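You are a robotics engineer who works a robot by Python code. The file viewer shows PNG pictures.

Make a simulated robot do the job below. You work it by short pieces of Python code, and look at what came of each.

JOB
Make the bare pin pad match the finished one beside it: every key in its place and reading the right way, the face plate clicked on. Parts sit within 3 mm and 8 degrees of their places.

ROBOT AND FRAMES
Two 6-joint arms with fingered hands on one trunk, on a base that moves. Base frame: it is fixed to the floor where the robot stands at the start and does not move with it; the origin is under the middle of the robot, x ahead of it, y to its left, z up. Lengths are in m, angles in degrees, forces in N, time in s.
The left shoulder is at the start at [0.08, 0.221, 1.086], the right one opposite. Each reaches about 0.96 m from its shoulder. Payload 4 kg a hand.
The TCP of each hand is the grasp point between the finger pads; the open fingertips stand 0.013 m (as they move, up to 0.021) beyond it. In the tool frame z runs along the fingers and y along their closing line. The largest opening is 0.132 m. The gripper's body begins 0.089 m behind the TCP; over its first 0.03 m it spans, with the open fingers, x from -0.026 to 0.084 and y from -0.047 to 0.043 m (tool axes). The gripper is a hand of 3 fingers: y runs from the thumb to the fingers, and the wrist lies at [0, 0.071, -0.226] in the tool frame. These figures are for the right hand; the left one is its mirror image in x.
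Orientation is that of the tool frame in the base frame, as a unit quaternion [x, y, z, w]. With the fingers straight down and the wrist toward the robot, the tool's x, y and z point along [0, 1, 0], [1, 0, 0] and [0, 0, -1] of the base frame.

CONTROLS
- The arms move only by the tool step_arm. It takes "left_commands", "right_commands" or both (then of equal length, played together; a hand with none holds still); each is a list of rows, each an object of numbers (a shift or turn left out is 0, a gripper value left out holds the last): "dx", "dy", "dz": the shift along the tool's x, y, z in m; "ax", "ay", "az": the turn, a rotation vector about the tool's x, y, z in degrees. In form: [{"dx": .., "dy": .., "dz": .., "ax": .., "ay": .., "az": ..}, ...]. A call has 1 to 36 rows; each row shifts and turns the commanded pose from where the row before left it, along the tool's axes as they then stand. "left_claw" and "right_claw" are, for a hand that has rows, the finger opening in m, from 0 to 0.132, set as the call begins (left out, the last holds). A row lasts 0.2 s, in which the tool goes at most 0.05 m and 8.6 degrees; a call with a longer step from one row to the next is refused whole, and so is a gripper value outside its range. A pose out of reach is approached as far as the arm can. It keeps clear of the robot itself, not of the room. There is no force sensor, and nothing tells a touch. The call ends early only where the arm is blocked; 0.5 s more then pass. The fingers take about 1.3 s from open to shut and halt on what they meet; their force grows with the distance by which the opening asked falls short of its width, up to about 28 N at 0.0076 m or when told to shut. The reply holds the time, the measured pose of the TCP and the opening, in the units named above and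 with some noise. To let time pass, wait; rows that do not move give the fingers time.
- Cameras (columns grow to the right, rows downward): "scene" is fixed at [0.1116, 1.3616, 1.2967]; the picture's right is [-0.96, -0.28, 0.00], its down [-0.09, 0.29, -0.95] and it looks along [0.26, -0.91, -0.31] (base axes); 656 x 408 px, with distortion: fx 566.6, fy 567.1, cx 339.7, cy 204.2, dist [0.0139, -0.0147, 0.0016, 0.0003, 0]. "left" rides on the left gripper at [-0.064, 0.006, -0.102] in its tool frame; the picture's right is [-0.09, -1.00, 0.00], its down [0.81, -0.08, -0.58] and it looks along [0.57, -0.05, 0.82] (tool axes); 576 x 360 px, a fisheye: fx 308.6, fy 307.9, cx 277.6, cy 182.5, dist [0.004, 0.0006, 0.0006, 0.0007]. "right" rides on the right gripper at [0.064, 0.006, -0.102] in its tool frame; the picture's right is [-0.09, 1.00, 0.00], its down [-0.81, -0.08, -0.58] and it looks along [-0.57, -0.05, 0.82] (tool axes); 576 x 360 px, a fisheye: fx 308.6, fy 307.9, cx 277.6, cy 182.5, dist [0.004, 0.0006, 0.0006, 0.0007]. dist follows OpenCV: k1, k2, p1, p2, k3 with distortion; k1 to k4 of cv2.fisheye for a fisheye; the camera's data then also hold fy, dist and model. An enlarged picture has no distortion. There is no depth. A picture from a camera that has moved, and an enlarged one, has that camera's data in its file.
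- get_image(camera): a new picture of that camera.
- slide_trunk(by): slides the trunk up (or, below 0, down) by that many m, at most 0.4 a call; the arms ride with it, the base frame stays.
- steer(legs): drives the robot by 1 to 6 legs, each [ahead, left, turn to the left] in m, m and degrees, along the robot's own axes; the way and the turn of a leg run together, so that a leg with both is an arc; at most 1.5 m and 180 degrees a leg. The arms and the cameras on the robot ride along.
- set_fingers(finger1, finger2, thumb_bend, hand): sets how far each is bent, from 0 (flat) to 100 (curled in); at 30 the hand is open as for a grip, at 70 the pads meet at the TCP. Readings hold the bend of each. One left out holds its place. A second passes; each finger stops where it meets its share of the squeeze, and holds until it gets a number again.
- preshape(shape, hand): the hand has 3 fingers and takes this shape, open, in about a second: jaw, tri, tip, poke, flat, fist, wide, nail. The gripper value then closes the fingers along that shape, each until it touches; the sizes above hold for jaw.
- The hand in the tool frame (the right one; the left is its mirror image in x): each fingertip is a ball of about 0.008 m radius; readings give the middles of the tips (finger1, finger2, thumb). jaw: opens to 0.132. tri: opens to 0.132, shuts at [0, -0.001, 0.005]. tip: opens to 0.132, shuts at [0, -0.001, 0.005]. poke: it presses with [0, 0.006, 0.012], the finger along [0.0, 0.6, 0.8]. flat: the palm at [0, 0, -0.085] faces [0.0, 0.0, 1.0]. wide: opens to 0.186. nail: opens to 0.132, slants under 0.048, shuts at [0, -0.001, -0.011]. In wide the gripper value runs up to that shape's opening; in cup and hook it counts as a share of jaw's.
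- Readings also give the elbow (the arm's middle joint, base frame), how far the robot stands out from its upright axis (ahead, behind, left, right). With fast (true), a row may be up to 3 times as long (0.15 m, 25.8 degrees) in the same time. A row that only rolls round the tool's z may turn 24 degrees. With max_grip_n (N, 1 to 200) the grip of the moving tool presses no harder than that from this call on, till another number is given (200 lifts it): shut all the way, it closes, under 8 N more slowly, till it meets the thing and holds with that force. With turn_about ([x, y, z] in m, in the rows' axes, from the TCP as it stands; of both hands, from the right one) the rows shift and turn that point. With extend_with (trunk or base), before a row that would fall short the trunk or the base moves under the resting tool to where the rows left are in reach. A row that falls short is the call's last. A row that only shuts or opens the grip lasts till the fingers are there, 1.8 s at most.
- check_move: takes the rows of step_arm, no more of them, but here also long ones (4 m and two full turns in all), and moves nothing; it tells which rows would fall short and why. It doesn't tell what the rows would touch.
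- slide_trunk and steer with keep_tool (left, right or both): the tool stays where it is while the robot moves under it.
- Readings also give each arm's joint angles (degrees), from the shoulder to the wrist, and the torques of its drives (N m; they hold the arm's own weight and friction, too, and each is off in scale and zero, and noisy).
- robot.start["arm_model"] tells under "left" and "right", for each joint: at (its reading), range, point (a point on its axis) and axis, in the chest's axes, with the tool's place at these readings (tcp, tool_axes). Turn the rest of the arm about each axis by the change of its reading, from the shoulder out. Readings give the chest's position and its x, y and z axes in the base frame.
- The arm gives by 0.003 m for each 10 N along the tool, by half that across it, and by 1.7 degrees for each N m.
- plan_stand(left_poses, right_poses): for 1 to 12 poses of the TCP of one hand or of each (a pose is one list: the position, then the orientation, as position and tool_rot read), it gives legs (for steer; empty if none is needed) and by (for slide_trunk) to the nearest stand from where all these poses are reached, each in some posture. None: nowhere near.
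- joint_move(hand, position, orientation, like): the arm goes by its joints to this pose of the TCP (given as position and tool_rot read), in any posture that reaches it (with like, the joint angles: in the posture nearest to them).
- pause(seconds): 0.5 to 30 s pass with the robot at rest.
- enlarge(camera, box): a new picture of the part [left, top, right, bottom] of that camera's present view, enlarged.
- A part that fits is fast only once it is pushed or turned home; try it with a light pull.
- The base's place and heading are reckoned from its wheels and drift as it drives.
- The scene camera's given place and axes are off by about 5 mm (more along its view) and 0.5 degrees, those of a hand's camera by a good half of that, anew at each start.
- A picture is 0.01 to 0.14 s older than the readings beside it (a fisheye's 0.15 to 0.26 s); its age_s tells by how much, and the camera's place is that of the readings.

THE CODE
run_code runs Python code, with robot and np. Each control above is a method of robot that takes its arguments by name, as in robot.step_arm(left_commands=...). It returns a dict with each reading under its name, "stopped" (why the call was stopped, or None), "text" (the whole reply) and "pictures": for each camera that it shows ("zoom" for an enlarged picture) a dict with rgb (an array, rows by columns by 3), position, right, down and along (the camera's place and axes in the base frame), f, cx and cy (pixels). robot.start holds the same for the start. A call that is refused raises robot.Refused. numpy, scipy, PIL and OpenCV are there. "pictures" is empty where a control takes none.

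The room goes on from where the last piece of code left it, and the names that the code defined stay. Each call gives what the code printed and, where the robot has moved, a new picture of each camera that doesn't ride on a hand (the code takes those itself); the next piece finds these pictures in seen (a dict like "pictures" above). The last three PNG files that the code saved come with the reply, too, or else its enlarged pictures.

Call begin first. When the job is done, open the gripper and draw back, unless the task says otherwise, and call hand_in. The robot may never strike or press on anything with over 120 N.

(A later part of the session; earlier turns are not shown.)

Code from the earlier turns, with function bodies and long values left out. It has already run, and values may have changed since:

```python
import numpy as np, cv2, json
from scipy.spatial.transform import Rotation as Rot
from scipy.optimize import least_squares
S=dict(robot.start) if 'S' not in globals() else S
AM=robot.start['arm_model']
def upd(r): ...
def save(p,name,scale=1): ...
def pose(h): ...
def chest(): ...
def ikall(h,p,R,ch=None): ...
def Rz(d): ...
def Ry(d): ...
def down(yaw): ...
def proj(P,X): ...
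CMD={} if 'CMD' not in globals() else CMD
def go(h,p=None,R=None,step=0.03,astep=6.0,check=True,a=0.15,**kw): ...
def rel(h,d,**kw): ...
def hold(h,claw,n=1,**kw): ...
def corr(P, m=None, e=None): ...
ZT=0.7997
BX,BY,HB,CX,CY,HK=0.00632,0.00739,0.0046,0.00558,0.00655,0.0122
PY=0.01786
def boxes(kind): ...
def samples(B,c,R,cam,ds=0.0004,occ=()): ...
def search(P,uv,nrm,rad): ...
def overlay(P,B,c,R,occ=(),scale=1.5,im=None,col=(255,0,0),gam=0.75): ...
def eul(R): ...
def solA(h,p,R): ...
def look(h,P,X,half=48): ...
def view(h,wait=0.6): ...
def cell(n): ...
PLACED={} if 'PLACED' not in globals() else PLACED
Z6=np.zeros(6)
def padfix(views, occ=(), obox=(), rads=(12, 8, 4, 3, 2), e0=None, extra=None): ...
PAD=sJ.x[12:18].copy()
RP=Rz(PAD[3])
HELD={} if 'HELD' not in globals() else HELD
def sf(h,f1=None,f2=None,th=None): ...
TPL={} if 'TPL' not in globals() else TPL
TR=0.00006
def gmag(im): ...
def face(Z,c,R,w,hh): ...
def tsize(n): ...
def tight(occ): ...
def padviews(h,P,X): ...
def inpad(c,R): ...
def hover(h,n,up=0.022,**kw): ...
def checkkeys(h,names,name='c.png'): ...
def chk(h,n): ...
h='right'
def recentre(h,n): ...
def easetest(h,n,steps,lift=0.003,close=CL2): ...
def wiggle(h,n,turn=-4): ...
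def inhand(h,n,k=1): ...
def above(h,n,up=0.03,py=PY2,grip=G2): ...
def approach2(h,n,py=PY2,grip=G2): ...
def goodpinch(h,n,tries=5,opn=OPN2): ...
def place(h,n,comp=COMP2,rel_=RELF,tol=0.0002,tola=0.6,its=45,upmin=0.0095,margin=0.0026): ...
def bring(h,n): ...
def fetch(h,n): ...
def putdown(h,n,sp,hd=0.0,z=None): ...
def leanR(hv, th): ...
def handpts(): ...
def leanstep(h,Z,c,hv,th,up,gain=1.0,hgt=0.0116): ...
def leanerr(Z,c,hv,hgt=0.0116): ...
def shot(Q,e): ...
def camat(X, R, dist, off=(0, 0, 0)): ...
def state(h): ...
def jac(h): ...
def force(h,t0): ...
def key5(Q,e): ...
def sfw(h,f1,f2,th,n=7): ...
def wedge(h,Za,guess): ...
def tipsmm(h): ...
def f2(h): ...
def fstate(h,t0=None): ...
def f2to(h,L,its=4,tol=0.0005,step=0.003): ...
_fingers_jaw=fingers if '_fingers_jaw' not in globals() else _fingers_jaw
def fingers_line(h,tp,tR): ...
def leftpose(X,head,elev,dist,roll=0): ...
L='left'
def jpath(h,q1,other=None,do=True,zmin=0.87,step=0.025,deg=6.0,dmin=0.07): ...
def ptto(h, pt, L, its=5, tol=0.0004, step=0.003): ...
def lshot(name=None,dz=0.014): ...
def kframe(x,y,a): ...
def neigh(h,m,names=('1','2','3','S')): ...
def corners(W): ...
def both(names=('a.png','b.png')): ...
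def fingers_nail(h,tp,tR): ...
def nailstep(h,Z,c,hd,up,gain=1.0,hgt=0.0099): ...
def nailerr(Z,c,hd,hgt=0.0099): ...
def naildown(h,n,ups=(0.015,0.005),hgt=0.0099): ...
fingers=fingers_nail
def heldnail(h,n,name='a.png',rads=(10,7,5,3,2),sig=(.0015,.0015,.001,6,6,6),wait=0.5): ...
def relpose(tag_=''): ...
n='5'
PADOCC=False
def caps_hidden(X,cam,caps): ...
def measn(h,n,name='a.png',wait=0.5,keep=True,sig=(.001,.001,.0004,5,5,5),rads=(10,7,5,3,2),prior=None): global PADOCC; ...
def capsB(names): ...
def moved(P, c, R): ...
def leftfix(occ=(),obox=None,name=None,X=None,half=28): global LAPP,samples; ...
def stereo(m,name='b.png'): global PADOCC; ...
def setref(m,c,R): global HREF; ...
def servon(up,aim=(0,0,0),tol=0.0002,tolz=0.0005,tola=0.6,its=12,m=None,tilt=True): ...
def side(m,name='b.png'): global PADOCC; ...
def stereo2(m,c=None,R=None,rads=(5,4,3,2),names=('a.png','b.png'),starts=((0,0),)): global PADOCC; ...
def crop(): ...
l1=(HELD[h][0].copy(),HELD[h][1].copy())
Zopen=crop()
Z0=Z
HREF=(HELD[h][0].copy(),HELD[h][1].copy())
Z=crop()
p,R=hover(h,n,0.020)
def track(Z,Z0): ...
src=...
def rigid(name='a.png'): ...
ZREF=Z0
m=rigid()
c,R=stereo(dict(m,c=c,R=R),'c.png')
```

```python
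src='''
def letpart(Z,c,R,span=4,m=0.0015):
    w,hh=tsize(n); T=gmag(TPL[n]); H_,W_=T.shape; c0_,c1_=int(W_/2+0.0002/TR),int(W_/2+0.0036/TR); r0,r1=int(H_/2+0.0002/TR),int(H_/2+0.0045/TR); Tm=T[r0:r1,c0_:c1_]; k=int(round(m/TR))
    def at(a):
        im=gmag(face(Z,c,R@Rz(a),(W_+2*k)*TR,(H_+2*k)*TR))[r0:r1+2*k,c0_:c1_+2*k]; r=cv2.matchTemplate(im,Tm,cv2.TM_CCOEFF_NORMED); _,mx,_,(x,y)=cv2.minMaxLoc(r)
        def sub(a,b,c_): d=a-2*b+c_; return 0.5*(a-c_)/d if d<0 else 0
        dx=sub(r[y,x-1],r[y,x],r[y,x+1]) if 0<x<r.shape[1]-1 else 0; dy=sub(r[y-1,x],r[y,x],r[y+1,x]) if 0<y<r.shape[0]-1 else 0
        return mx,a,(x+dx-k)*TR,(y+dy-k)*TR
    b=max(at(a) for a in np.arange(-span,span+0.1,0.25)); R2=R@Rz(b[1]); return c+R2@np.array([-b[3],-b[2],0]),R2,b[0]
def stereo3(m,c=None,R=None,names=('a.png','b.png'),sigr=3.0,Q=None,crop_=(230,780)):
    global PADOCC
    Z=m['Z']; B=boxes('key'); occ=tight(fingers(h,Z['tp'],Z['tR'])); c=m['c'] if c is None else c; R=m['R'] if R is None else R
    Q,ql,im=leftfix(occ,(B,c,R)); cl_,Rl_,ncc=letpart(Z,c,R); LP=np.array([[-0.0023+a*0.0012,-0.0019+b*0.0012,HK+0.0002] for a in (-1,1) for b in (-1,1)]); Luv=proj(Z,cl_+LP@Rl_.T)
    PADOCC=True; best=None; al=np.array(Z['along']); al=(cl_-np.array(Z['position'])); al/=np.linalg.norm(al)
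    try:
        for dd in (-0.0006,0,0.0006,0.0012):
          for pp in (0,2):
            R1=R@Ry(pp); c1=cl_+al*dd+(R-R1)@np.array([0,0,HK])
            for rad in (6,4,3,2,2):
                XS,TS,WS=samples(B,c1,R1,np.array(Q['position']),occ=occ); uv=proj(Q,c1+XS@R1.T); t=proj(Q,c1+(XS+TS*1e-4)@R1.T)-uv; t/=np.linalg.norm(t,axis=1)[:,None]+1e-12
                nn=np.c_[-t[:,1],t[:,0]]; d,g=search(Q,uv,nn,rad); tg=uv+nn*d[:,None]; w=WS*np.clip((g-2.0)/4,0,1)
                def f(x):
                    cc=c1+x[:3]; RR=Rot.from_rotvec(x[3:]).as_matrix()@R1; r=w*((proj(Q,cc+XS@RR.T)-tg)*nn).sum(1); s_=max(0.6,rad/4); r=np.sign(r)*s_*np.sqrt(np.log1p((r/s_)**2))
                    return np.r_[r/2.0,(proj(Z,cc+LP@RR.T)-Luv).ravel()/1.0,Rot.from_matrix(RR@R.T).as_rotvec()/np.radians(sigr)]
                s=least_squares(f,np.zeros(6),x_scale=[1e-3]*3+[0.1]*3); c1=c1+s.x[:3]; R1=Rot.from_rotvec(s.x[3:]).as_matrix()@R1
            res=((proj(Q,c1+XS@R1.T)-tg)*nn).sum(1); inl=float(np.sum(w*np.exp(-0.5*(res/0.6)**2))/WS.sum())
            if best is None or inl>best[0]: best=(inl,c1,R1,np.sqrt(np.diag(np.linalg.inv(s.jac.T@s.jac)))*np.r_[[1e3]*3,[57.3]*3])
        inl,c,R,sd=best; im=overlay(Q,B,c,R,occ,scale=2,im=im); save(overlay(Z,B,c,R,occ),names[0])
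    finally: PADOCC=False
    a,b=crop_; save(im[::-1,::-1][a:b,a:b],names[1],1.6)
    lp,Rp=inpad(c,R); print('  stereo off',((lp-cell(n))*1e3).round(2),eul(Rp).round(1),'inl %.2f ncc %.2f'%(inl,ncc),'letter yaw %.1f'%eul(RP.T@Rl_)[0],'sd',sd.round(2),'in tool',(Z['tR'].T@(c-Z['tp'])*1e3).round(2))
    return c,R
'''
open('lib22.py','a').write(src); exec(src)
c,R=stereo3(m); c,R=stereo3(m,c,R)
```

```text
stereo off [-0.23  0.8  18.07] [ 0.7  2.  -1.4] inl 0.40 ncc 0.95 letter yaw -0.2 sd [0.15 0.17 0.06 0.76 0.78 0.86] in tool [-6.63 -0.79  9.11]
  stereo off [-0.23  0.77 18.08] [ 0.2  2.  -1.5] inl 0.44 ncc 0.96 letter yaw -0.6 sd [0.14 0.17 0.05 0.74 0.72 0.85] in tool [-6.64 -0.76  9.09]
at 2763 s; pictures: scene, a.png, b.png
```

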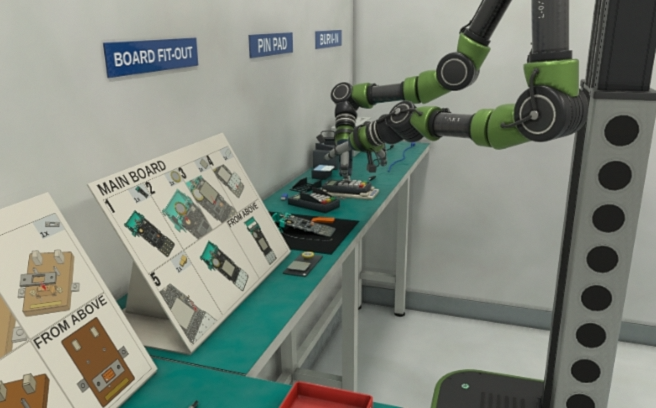

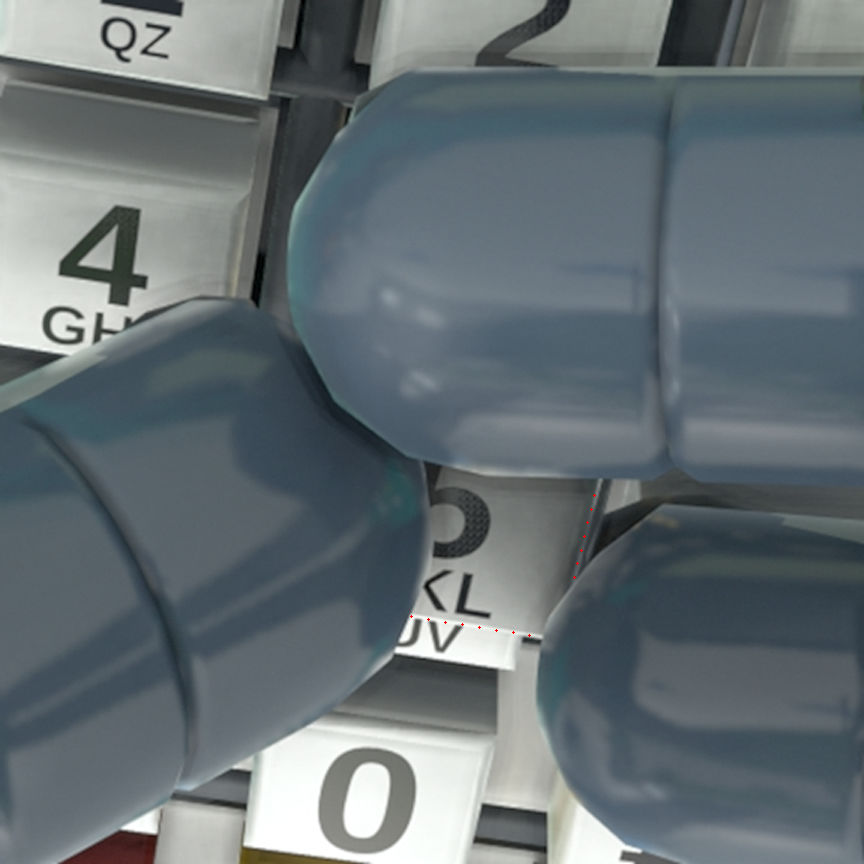

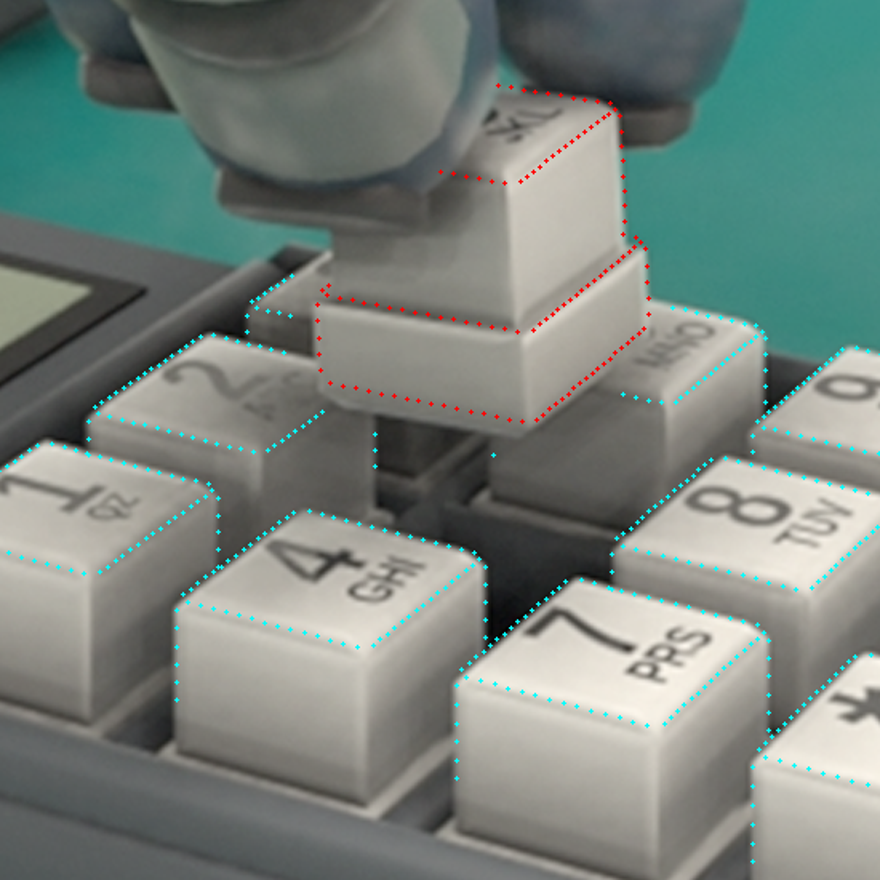

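```python
src='''
def servor(up,aim=(0,0,0),tol=0.0002,tolz=0.0005,tola=0.6,its=12,m=None,tilt=True,gz=None):
    for it in range(its+1):
        if m is None: m=rigid()
        assert m['qp']['inl']>0.5 and max(abs(m['tr'][0][0]),abs(m['tr'][0][1]))<=4,'moved in the grip'
        c,R,Z=m['c'],m['R'],m['Z']; err=PAD[:3]+RP@(cell(n)+[aim[0],aim[1],up])-c
        if (np.abs(RP.T@err)[:2].max()<tol and abs(err[2])<tolz and abs(aim[2]-m['ypr'][0])<tola and (not tilt or np.abs(m['ypr'][1:]).max()<1.0)) or it==its: return m,it<its
        g=1.0 if np.linalg.norm(err)>0.002 else 0.6
        rv=Rot.from_matrix(RP@Rz(aim[2])@R.T).as_rotvec(); rv=np.where(np.abs(np.degrees(rv))>([0.7,0.7,0.3] if tilt else [90,90,0.3]),rv*g,0); dR=Rot.from_rotvec(rv).as_matrix()
        go(h,CMD[h][0]+g*err+(c-Z['tp'])-dR@(c-Z['tp']),dR@CMD[h][1],step=0.002,a=0,check=False); m=None
'''
open('lib22.py','a').write(src); exec(src)
setref(m,c,R); ZREF=m['Z']
m,ok=servor(0.015,tol=0.0006,tolz=0.001,tola=1); c,R=stereo3(m); setref(m,c,R)
m,ok=servor(0.0088,tol=0.0005,tolz=0.0008); c,R=stereo3(m,crop_=(280,730))
```

```text
rigid [-0.2   0.7  18.09] [ 0.2  2.  -1.5] track [(0, 0, 1.0)] pad 1.0 194 lag [-0.9 -0.8  0.9] [[-11.6, 11.0, -9.9], [-0.2, -10.4, -11.1]]
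  rigid [-0.32 -0.47 14.76] [ 0.2 -0.3 -0.2] track [(0, 0, 0.98)] pad 1.0 194 lag [-0.6 -0.4  1.1] [[-11.6, 11.0, -9.9], [-0.2, -10.4, -11.1]]
  stereo off [-0.34 -0.43 14.71] [ 0.5 -0.4 -0.1] inl 0.33 ncc 0.96 letter yaw 0.2 sd [0.15 0.18 0.06 0.77 0.8  0.83] in tool [-6.66 -0.8   9.15]
  rigid [-0.12 -0.4  14.73] [ 0.5 -0.4 -0.1] track [(0, 0, 0.98)] pad 1.0 195 lag [-0.8 -0.4  1. ] [[-11.6, 11.0, -9.9], [-0.2, -10.4, -11.1]]
  rigid [ 0.32 -0.64  7.16] [-0.  -0.3  0. ] track [(0, 0, 0.99)] pad 1.0 198 lag [-1.1  0.2  2.7] [[-11.6, 11.0, -9.9], [-0.2, -10.4, -11.1]]
  rigid [0.91 0.29 9.39] [-0.  -0.3 -0.1] track [(0, 0, 0.99)] pad 1.0 199 lag [-1.9 -0.3  1.4] [[-11.6, 11.0, -9.9], [-0.2, -10.4, -11.1]]
  rigid [ 0.87 -0.29  8.81] [-0.1 -0.3  0. ] track [(0, 0, 0.99)] pad 1.0 199 lag [-2.4  0.1  1.7] [[-11.6, 11.0, -9.9], [-0.2, -10.4, -11.1]]
  rigid [-0.78  0.25  9.07] [-0.1 -0.3 -0.1] track [(0, 0, 0.99)] pad 1.0 196 lag [-1.3 -0.3  1.4] [[-11.6, 11.0, -9.9], [-0.2, -10.4, -11.1]]
  rigid [ 0.58 -1.08  9.2 ] [-0.  -0.3 -0.1] track [(0, 0, 0.99)] pad 1.0 198 lag [-2.2  0.9  1.1] [[-11.6, 11.0, -9.9], [-0.2, -10.4, -11.1]]
  rigid [-1.15  0.51  8.76] [-0.  -0.4 -0.1] track [(0, 0, 0.99)] pad 1.0 195 lag [-0.8 -0.1  1.3] [[-11.6, 11.0, -9.9], [-0.2, -10.4, -11.1]]
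  rigid [-0.16  0.19  9.03] [-0.  -0.3 -0. ] track [(0, 0, 0.99)] pad 1.0 197 lag [-1.1 -0.   1.1] [[-11.6, 11.0, -9.9], [-0.2, -10.4, -11.1]]
  stereo off [-0.26  0.18  8.98] [ 0.5  0.  -0.2] inl 0.44 ncc 0.96 letter yaw -0.0 sd [0.15 0.19 0.07 0.88 0.77 0.86] in tool [-6.76 -0.82  9.19]
at 2774 s; pictures: scene, a.png, b.png
```

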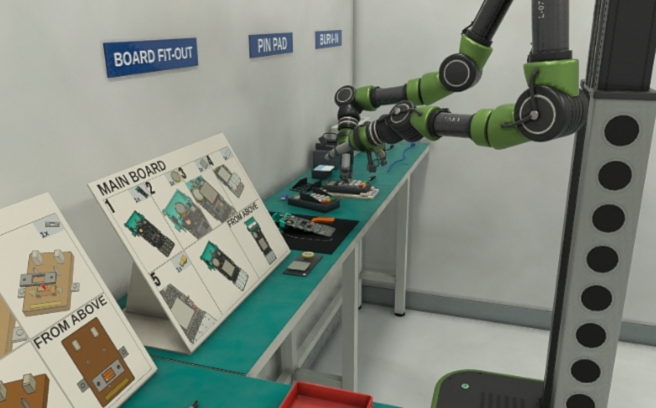

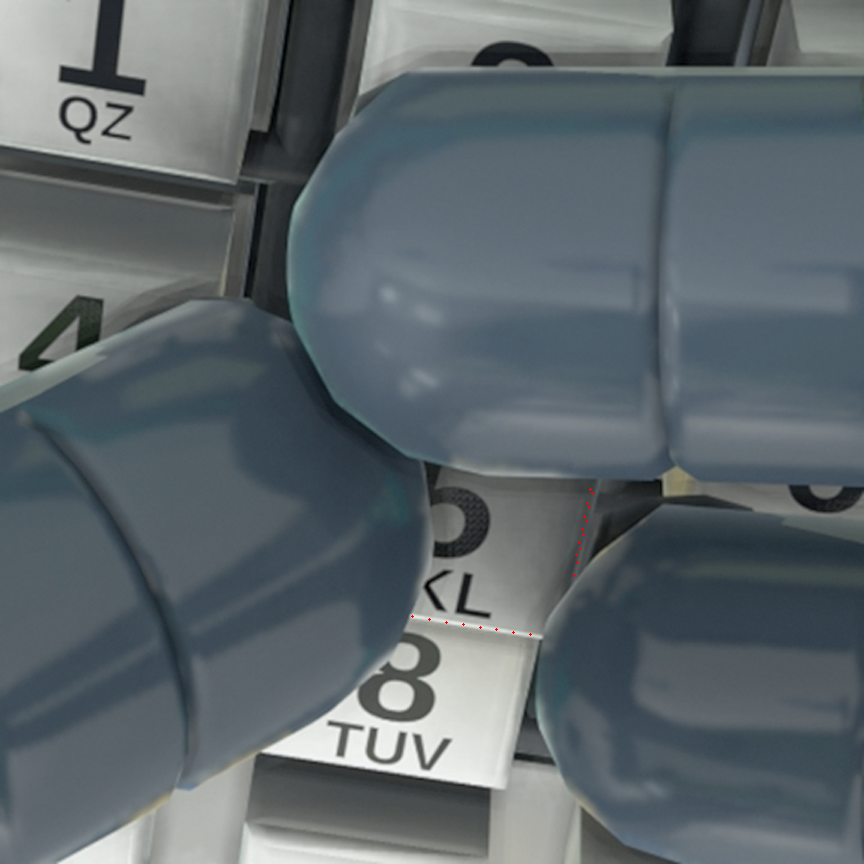

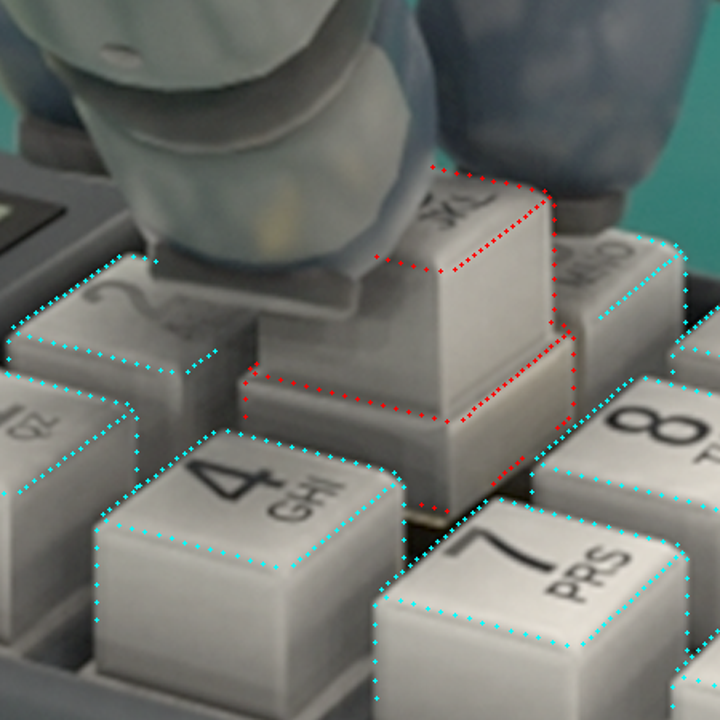

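```python
print(S['chest position'],S['right_joint angles'])
r=upd(robot.slide_trunk(by=-0.002)); print(r['stopped'],S['chest position'],S['right_joint angles'])
for k in CMD: CMD[k]=(CMD[k][0]+[0,0,-0.002],CMD[k][1])
LAPP=None
m=rigid(); m=rigid()
```

```text
[0.0029, -0.0006, 1.5086] [9.1, 17.7, 0.0, 62.1, 39.0, -94.9, 65.3]
None [0.0029, -0.0006, 1.5086] [9.1, 17.9, 0.0, 61.4, 39.0, -94.5, 65.0]
  rigid [0.21 0.41 6.56] [-0.1 -0.4 -0. ] track [(0, 0, 0.99)] pad 1.0 198 lag [-1.5 -0.3  1.5] [[-11.6, 11.0, -9.9], [-0.2, -10.4, -11.1]]
  rigid [-0.17  0.81  6.58] [-0.  -0.4  0. ] track [(0, 0, 0.99)] pad 1.0 198 lag [-1.1 -0.7  1.5] [[-11.6, 11.0, -9.9], [-0.2, -10.4, -11.1]]
at 2776 s; pictures: scene, a.png
```

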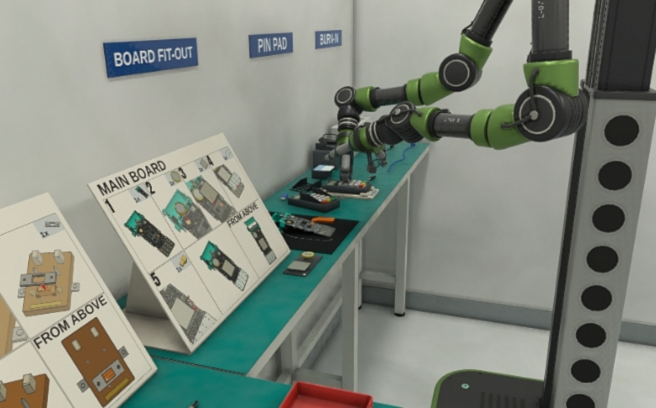

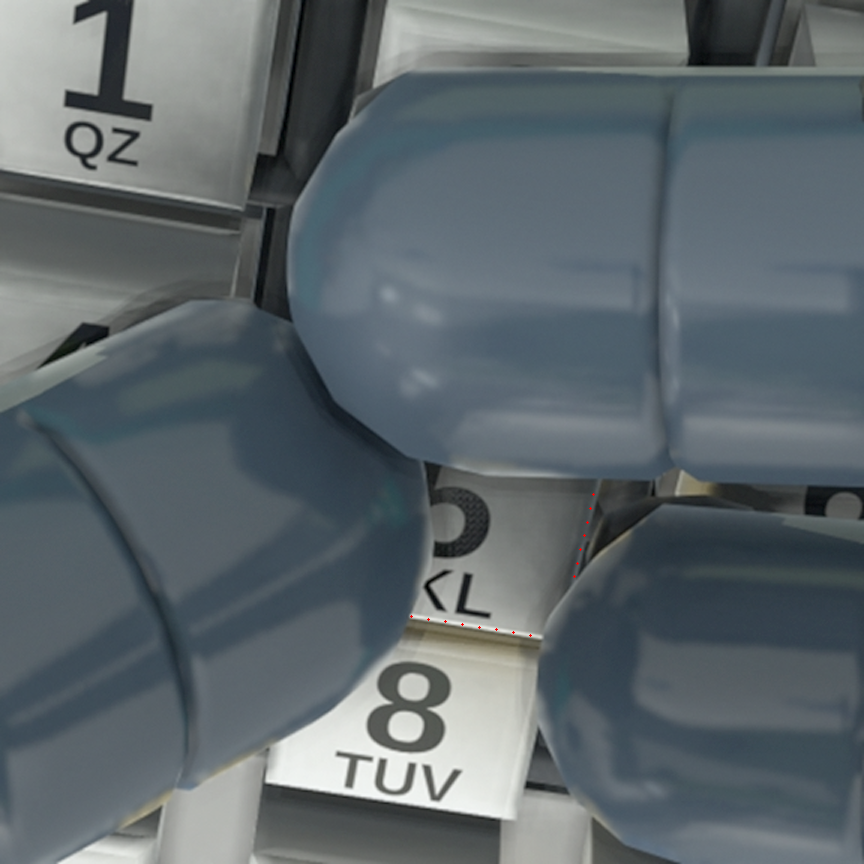

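```python
def stepin(zgoal,its=14,lat=0.0003):
    global m
    for i in range(its):
        d=m['d']; cen=np.abs(d[:2]).max()<lat
        if cen and d[2]>zgoal: mv=np.array([0,0,-min(0.0012,max(d[2]-zgoal,0.0005))])
        else: mv=np.array([-0.45*d[0],-0.45*d[1],np.clip(0.0056-d[2],-0.0004,0) if d[2]>0.0056 else 0])
        rel(h,RP@mv,step=0.002); m=rigid()
        if max(abs(m['tr'][0][0]),abs(m['tr'][0][1]))>2 or m['d'][2]<zgoal+0.0002: break
stepin(0.0040); side(m)
```

```text
rigid [-0.16  0.19  5.78] [-0.  -0.3 -0.1] track [(0, 0, 0.99)] pad 1.0 198 lag [-1.  -0.4  1.9] [[-11.6, 11.0, -9.9], [-0.2, -10.4, -11.1]]
  rigid [-0.12 -0.39  5.03] [-0.  -0.3 -0.1] track [(0, 0, 0.99)] pad 1.0 198 lag [-1.1  0.2  1.5] [[-11.6, 11.0, -9.9], [-0.2, -10.4, -11.1]]
  rigid [-0.16 -0.34  5.  ] [-0.  -0.3 -0.1] track [(0, 0, 0.99)] pad 1.0 198 lag [-1.   0.3  1.5] [[-11.6, 11.0, -9.9], [-0.2, -10.4, -11.1]]
  rigid [-0.17 -0.34  4.99] [-0.  -0.3 -0.1] track [(0, 0, 0.99)] pad 1.0 198 lag [-0.9  0.4  1.5] [[-11.6, 11.0, -9.9], [-0.2, -10.4, -11.1]]
  rigid [0.1  0.47 5.22] [-0.  -0.4 -0.1] track [(0, 0, 0.99)] pad 1.0 199 lag [-1.1 -0.2  1.3] [[-11.6, 11.0, -9.9], [-0.2, -10.4, -11.1]]
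  rigid [-0.07  0.47  5.27] [-0.  -0.4 -0.1] track [(0, 0, 0.99)] pad 1.0 198 lag [-1.  -0.4  1.2] [[-11.6, 11.0, -9.9], [-0.2, -10.4, -11.1]]
  rigid [-0.04  0.46  5.28] [-0.  -0.4 -0.1] track [(0, 0, 0.99)] pad 1.0 198 lag [-1.  -0.6  1.2] [[-11.6, 11.0, -9.9], [-0.2, -10.4, -11.1]]
  rigid [-0.04 -0.18  5.54] [-0.  -0.3 -0.1] track [(0, 0, 0.99)] pad 1.0 198 lag [-0.9 -0.2  1. ] [[-11.6, 11.0, -9.9], [-0.2, -10.4, -11.1]]
  rigid [-0.33  0.29  4.72] [-0.  -0.3 -0.1] track [(0, 0, 0.99)] pad 1.0 198 lag [-0.7 -0.7  0.6] [[-11.6, 11.0, -9.9], [-0.2, -10.4, -11.1]]
  rigid [ 0.5  -0.01  3.81] [-0.  -0.3 -0.1] track [(0, -1, 0.96)] pad 1.0 200 lag [-1.3 -0.5  1.5] [[-11.6, 11.0, -9.9], [-0.2, -10.4, -11.1]]
at 2785 s; pictures: scene, a.png, b.png
```

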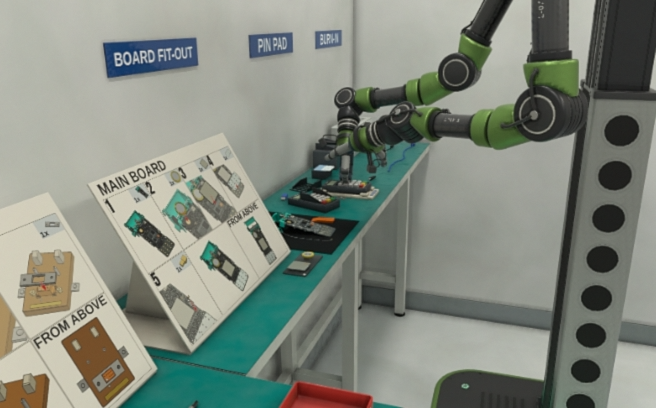

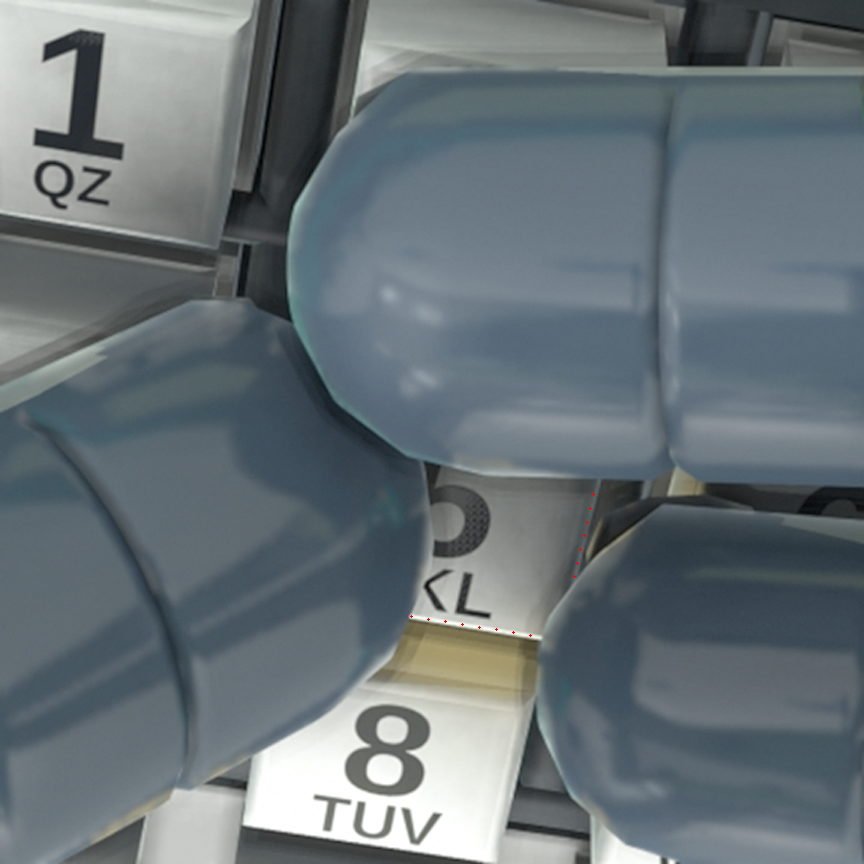

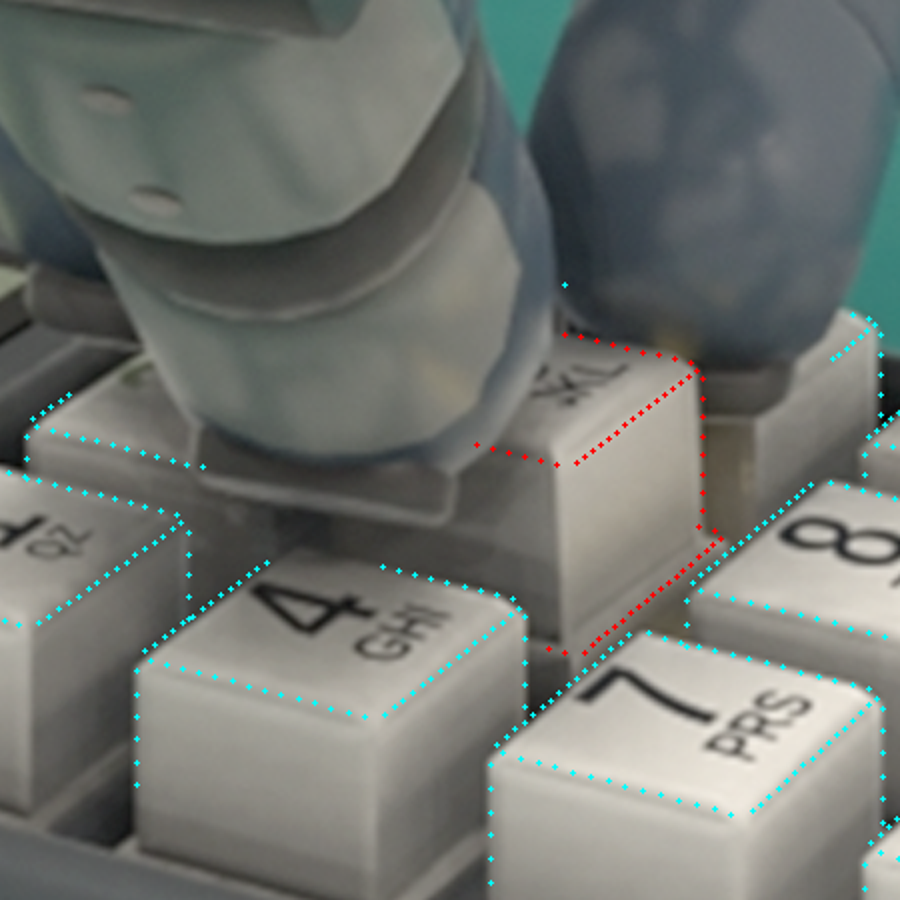

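```python
for i in range(6):
    d=m['d']; rel(h,RP@np.array([-0.4*d[0],-0.4*d[1],-0.0004 if d[2]>0.0030 else 0]),step=0.002); m=rigid()
    if max(abs(m['tr'][0][0]),abs(m['tr'][0][1]))>3 or (m['d'][2]<0.0031 and np.abs(m['d'][:2]).max()<0.0004): break
c,R=stereo3(m,crop_=(280,730))
```

```text
rigid [0.51 0.01 3.82] [-0.  -0.3 -0.1] track [(0, -1, 0.97)] pad 1.0 200 lag [-1.6 -0.5  1.1] [[-11.6, 11.0, -9.9], [-0.2, -10.4, -11.1]]
  rigid [0.51 0.01 3.82] [-0.  -0.3 -0.1] track [(0, -1, 0.97)] pad 1.0 200 lag [-1.8 -0.5  0.7] [[-11.6, 11.0, -9.9], [-0.2, -10.4, -11.1]]
  rigid [ 0.42 -0.32  3.15] [-0.  -0.3 -0. ] track [(0, 0, 0.97)] pad 1.0 200 lag [-1.9 -0.2  1. ] [[-11.6, 11.0, -9.9], [-0.2, -10.4, -11.1]]
  rigid [ 0.29 -0.07  2.79] [-0.  -0.3 -0.1] track [(-2, 0, 0.98)] pad 1.0 200 lag [-1.9 -0.3  0.9] [[-11.6, 11.0, -9.9], [-0.2, -10.4, -11.1]]
  stereo off [0.29 0.04 2.91] [-1.1  0.   0. ] inl 0.73 ncc 0.94 letter yaw -1.5 sd [0.26 0.22 0.1  1.04 1.2  1.08] in tool [-6.63 -0.92  9.03]
at 2789 s; pictures: scene, a.png, b.png
```

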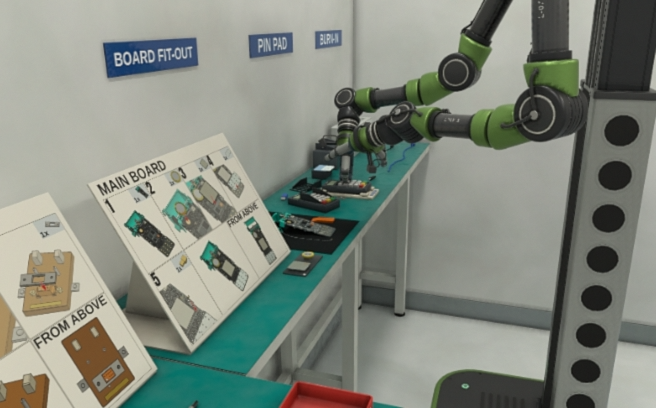

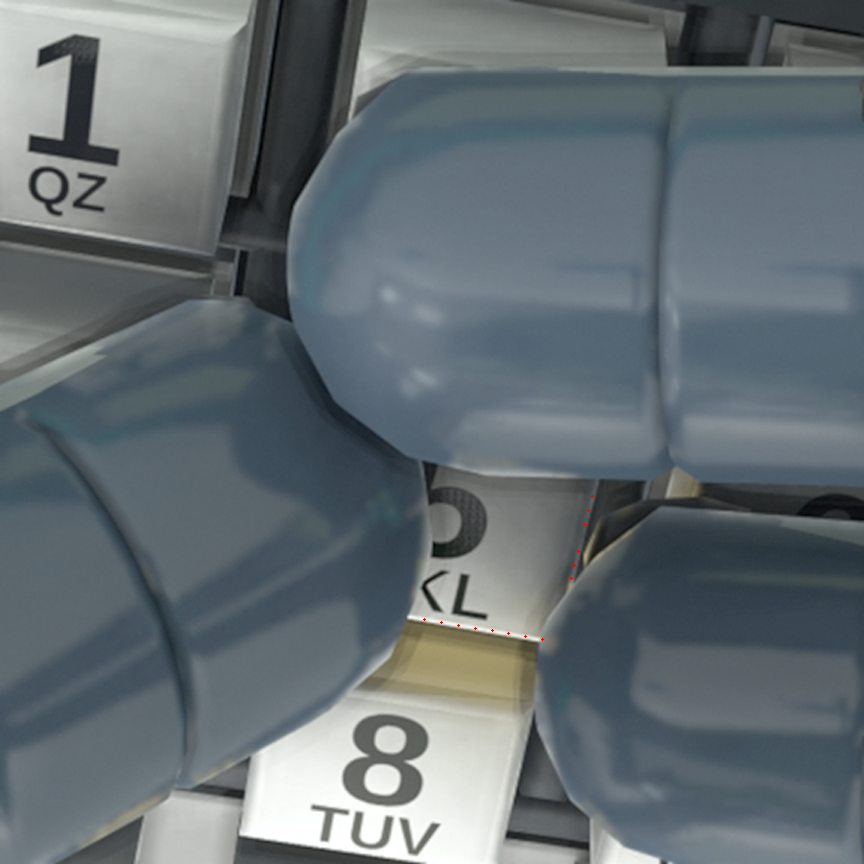

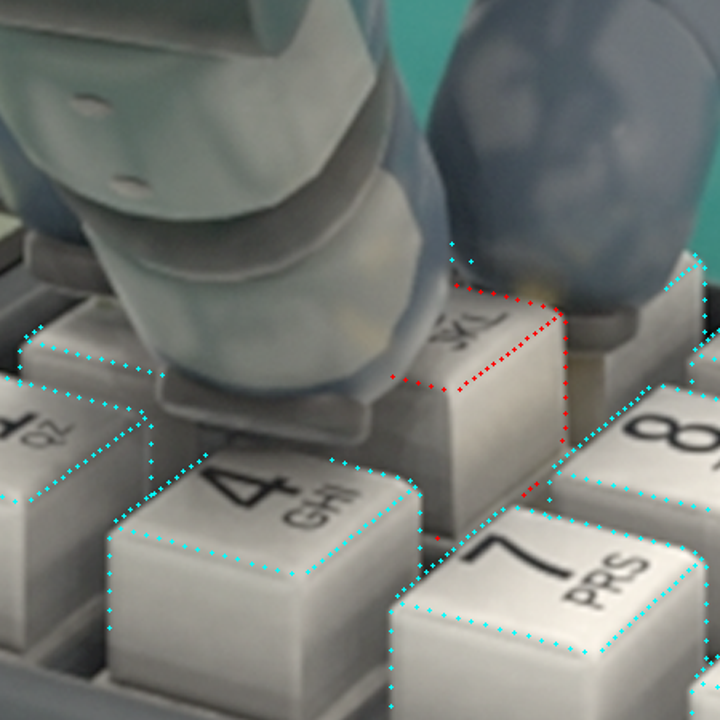

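```python
hold(h,0.0115,max_grip_n=5); print(tipsmm(h),S['right_bend'],S['right_finger_gap'])
upd(robot.pause(seconds=0.5)); m=rigid(); 
Q,ql,im=leftfix(tight(fingers(h,m['Z']['tp'],m['Z']['tR']))); save(im[::-1,::-1][280:730,280:730],'b.png',2)
```

```text
[[11.9, 14.1, -9.9], [-12.0, 16.4, -11.2], [0.1, -14.7, -11.9]] [72.0, 71.0, 53.0] 0.0127
  rigid [ 0.11 -0.01  2.41] [-0.  -0.2 -0.1] track [(0, -11, 0.86)] pad 1.0 200 lag [-1.7 -0.4  1.3] [[-11.7, 14.1, -10.9], [0.1, -14.7, -11.9]]
at 2792 s; pictures: scene, a.png, b.png
```

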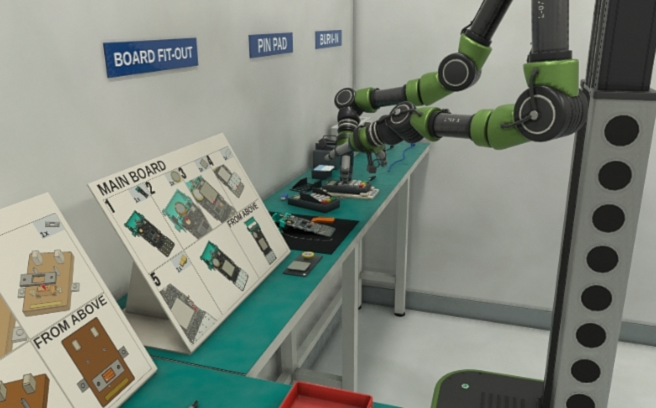

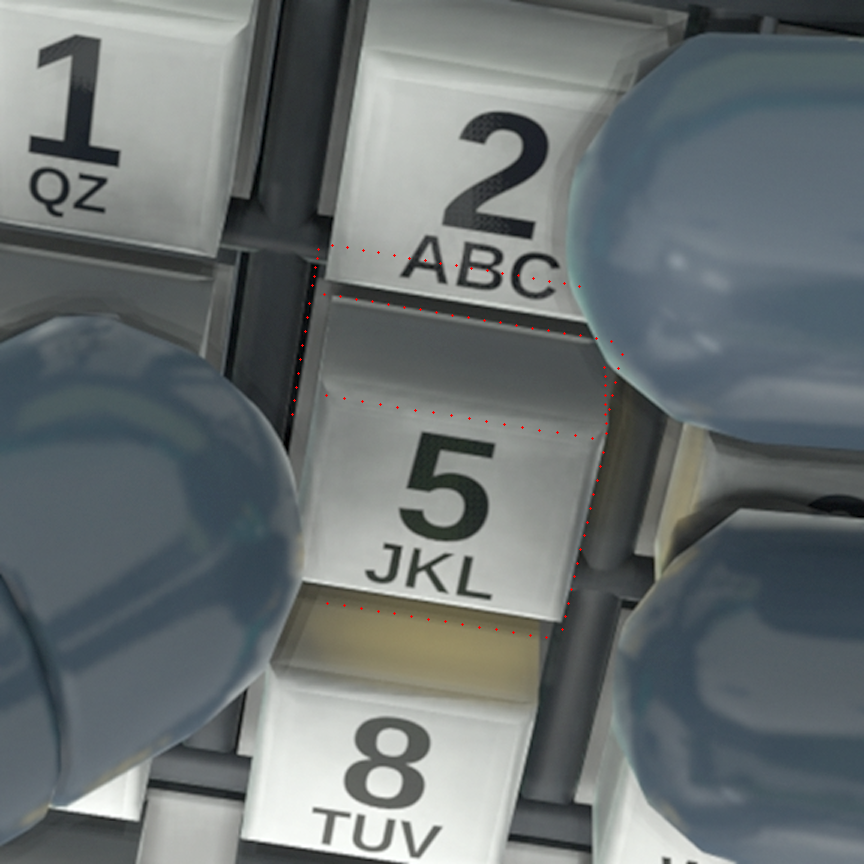

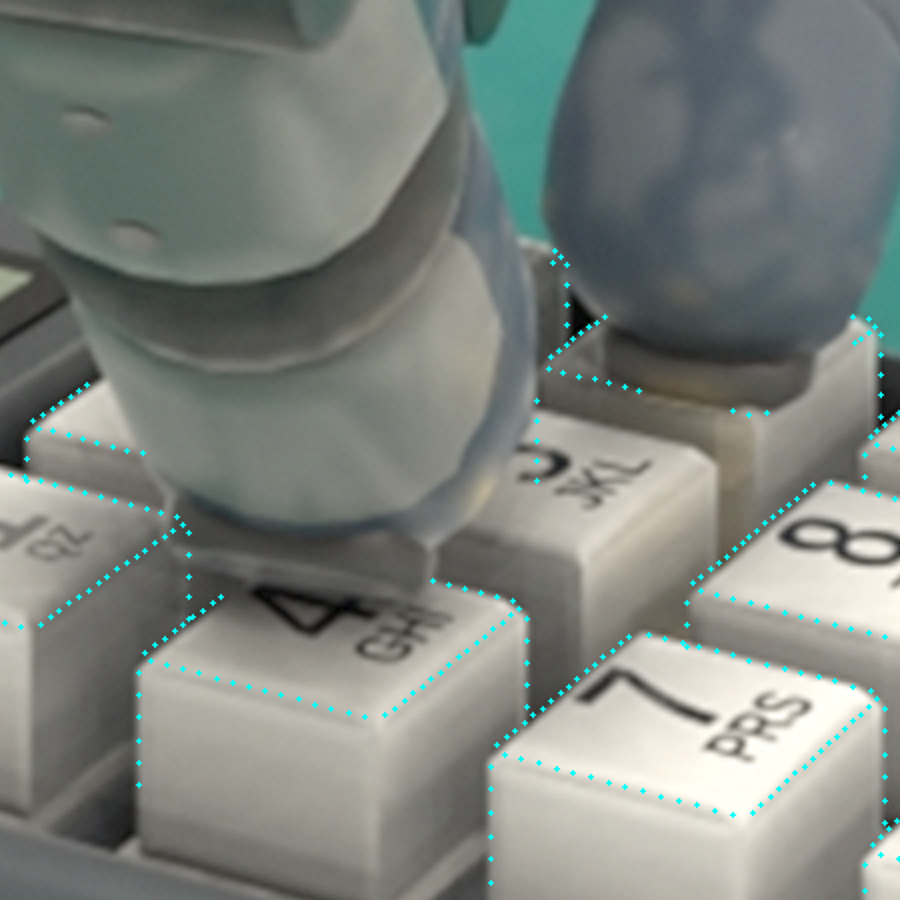

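```python
rel(h,[0,0,0.005],step=0.001); rel(h,[0,0,0.035],step=0.006); PLACED['5']=None
upd(robot.preshape(shape='jaw',hand=h)); hold(h,0.09,max_grip_n=200); fingers=_fingers_jaw
R=RP@down(-90); go(h,camat(PAD[:3]+[0,0,0.012],R,0.17),R,step=0.01,astep=3); print(pose(h)[0])
checkkeys(h,'123456789SC','a.png')
def capsB(names):
    Bx=[(-0.03,0.045,-0.03,0.03,-0.001,0.0058)]
    for k in '123456789SC':
        c=cell(k)
        for dy in ((0,) if k not in 'SC' else (-PY,0,PY)): Bx.append((c[0]-CX,c[0]+CX,c[1]+dy-CY,c[1]+dy+CY,0.0062,c[2]+HK))
    return Bx
Q,ql,im=leftfix(X=PAD[:3]+[0,0,0.012],half=36); save(im[::-1,::-1],'b.png'); print(ql['inl'])
```

```text
[ 0.5596 -0.2241  0.8695]
  1 off [-0.19  0.43] yaw -0.2 ncc 0.97
  2 off [-0.38  0.53] yaw 0.0 ncc 0.98
  3 off [-0.18 -0.19] yaw 0.2 ncc 0.98
  4 off [-0.52  0.7 ] yaw 0.2 ncc 0.97
  5 off [-0.47  0.08] yaw -0.2 ncc 0.97
  6 off [-0.2   0.13] yaw -0.2 ncc 0.95
  7 off [-0.5   0.34] yaw 0.5 ncc 0.93
  8 off [-0.6   0.28] yaw 0.2 ncc 0.97
  9 off [-0.32  0.36] yaw 0.0 ncc 0.98
  S off [-0.47  0.13] yaw 0.2 ncc 0.82
  C off [-0.47  0.06] yaw 0.0 ncc 0.56
  pad 1.0 220
0.8
at 2800 s; pictures: scene, a.png, b.png
```

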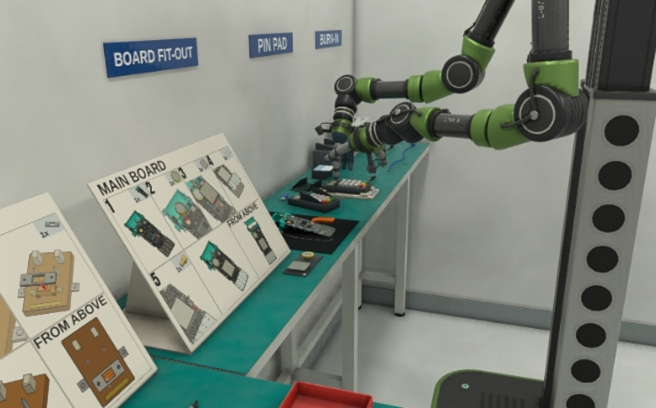

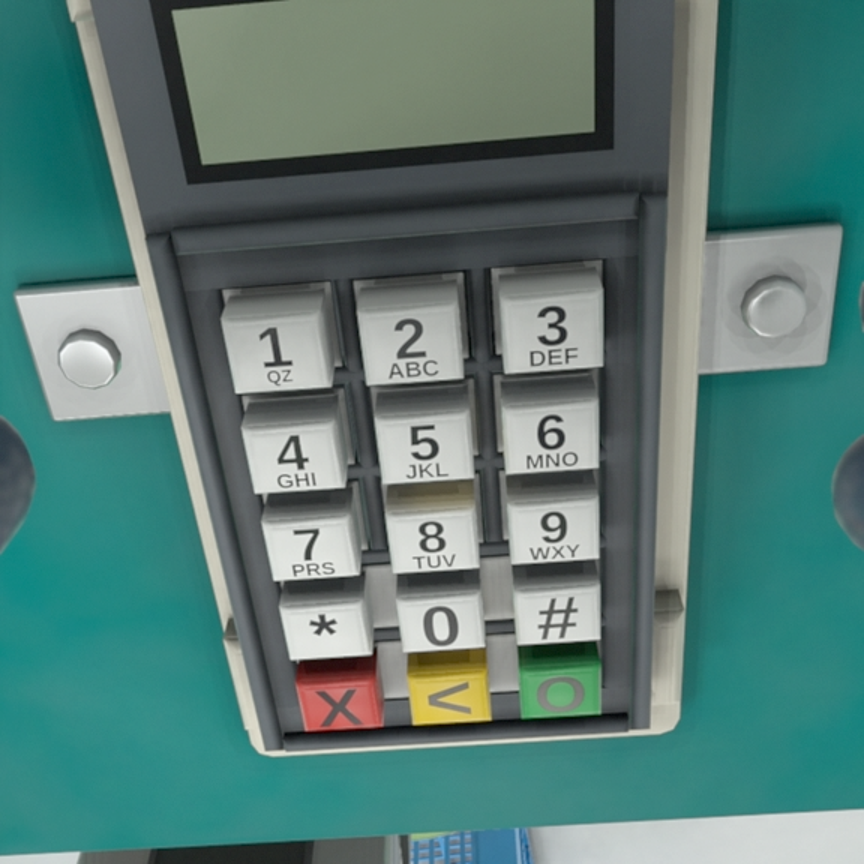

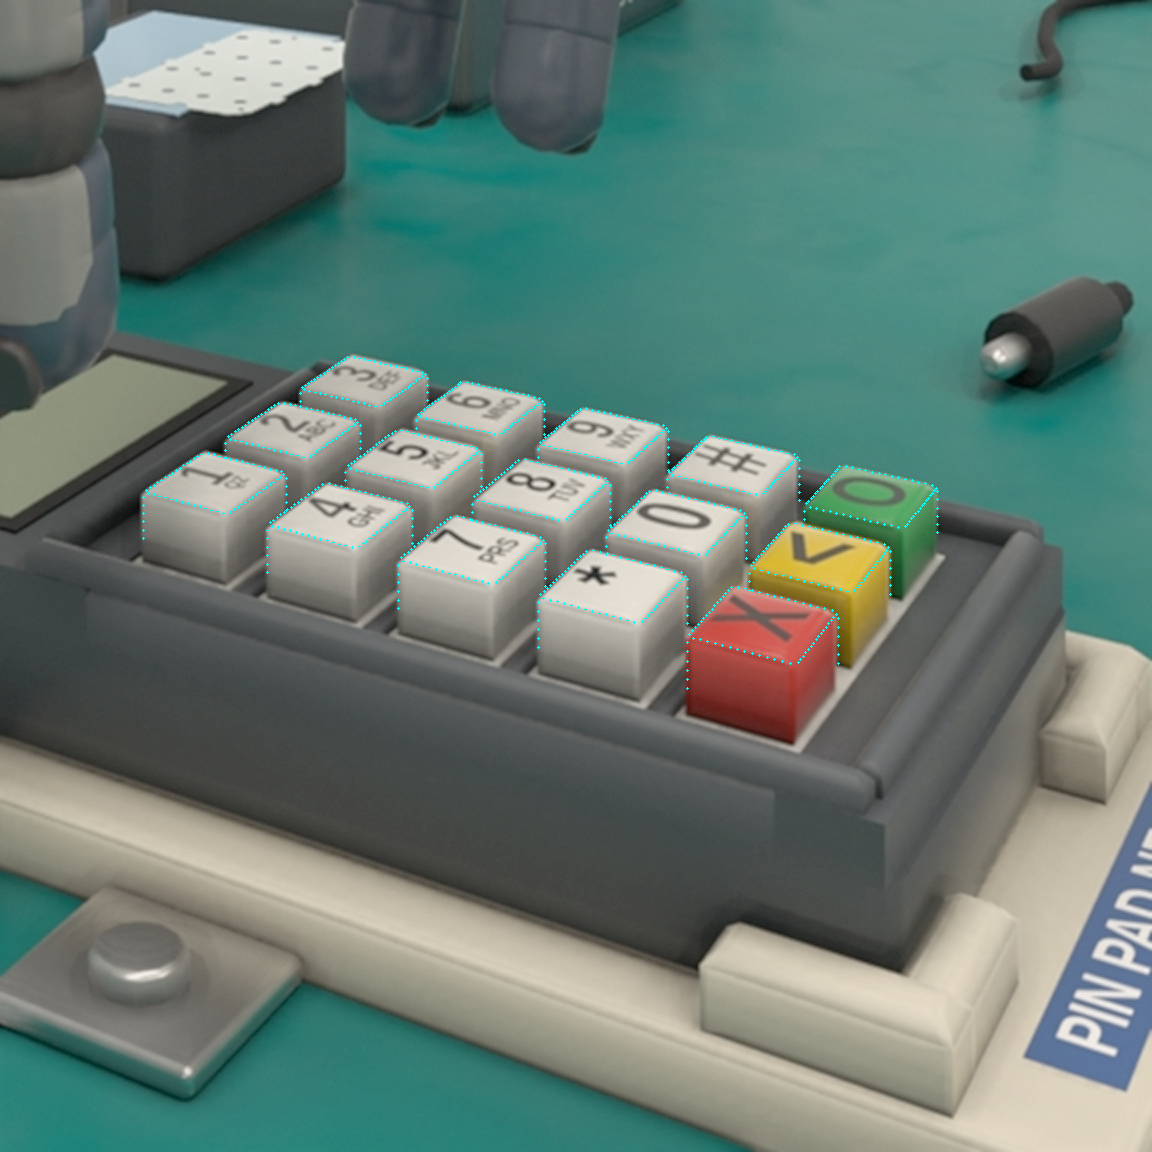

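```python
print(AM['right']['range']); ch0=chest(); print(ch0[0])
for dz in (0,-0.05,-0.1,-0.15):
    ch=(ch0[0]+[0,0,dz],ch0[1]); print('trunk',dz)
    for nm,p,yaw in (('pick-195',(0.66,-0.24,0.82),-195),('place-91',(0.55,-0.221,0.845),-91.4),('pick-15',(0.66,-0.24,0.82),-15),('place89',(0.55,-0.221,0.845),88.6)):
        sols=ikall('right',np.array(p),down(yaw),ch); print('  ',nm,[np.round(q).astype(int).tolist() for q in sols])
```

```text
[[-107.0, 107.0], [-66.0, 124.0], [0.0, 0.0], [2.0, 147.0], [-164.0, 164.0], [-115.0, 115.0], [-172.0, 172.0]]
[ 0.0029 -0.0006  1.5086]
trunk 0
   pick-195 [[0, 26, 0, 46, -17, -34, -154], [0, 26, 0, 46, 163, 34, 26]]
   place-91 [[9, 16, 0, 65, -140, 88, -101], [9, 16, 0, 65, 40, -88, 79]]
   pick-15 []
   place89 [[-9, 17, 0, 65, -39, -90, -77], [-9, 17, 0, 65, 141, 90, 103]]
trunk -0.05
   pick-195 [[0, 22, 0, 61, -14, -45, -159]]
   place-91 [[9, 14, 0, 76, -140, 95, -95], [9, 14, 0, 76, 40, -95, 85]]
   pick-15 []
   place89 [[-9, 15, 0, 75, -40, -97, -83], [-9, 15, 0, 75, 140, 97, 97]]
trunk -0.1
   pick-195 [[0, 21, 0, 71, -12, -54, -161]]
   place-91 [[9, 14, 0, 85, -139, 101, -90], [9, 14, 0, 85, 41, -101, 90]]
   pick-15 []
   place89 [[-9, 15, 0, 84, -41, -103, -88], [-9, 15, 0, 84, 139, 103, 92]]
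trunk -0.15
   pick-195 [[0, 21, 0, 80, -11, -62, -163]]
   place-91 [[9, 15, 0, 92, -138, 108, -84], [9, 15, 0, 92, 42, -108, 96]]
   pick-15 [[3, 56, 0, 18, 8, -113, 12]]
   place89 [[-9, 16, 0, 91, -42, -109, -94], [-9, 16, 0, 91, 138, 109, 86]]
at 2800 s; pictures: none, as the robot has not moved
```

```python
FP0=np.array([0.665,-0.22,ZT+0.005])
rel(h,[0,0,0.04],step=0.015)
R=down(-125); p=np.array([0.655,-0.225,0.90]); print(solA(h,p,R), p+R@np.array([0.084,0,-0.1]))
go(h,p,R,step=0.015,astep=4)
P=view(h,0.6); save(P,'a.png',2); Z=look(h,P,FP0,100); save((255*(Z['rgb']/255.)**0.6),'b.png',1.6); FV=[Z]
PL=view(L,0.5); ZL=look(L,PL,FP0,48); save((255*(ZL['rgb'][::-1,::-1]/255.)**0.6),'c.png',1.5)
```

```text
[  6.6047  26.0769   0.      59.7242  37.304  -68.8279 109.833 ] [ 0.7238 -0.2732  1.    ]
at 2805 s; pictures: scene, a.png, b.png, c.png
```

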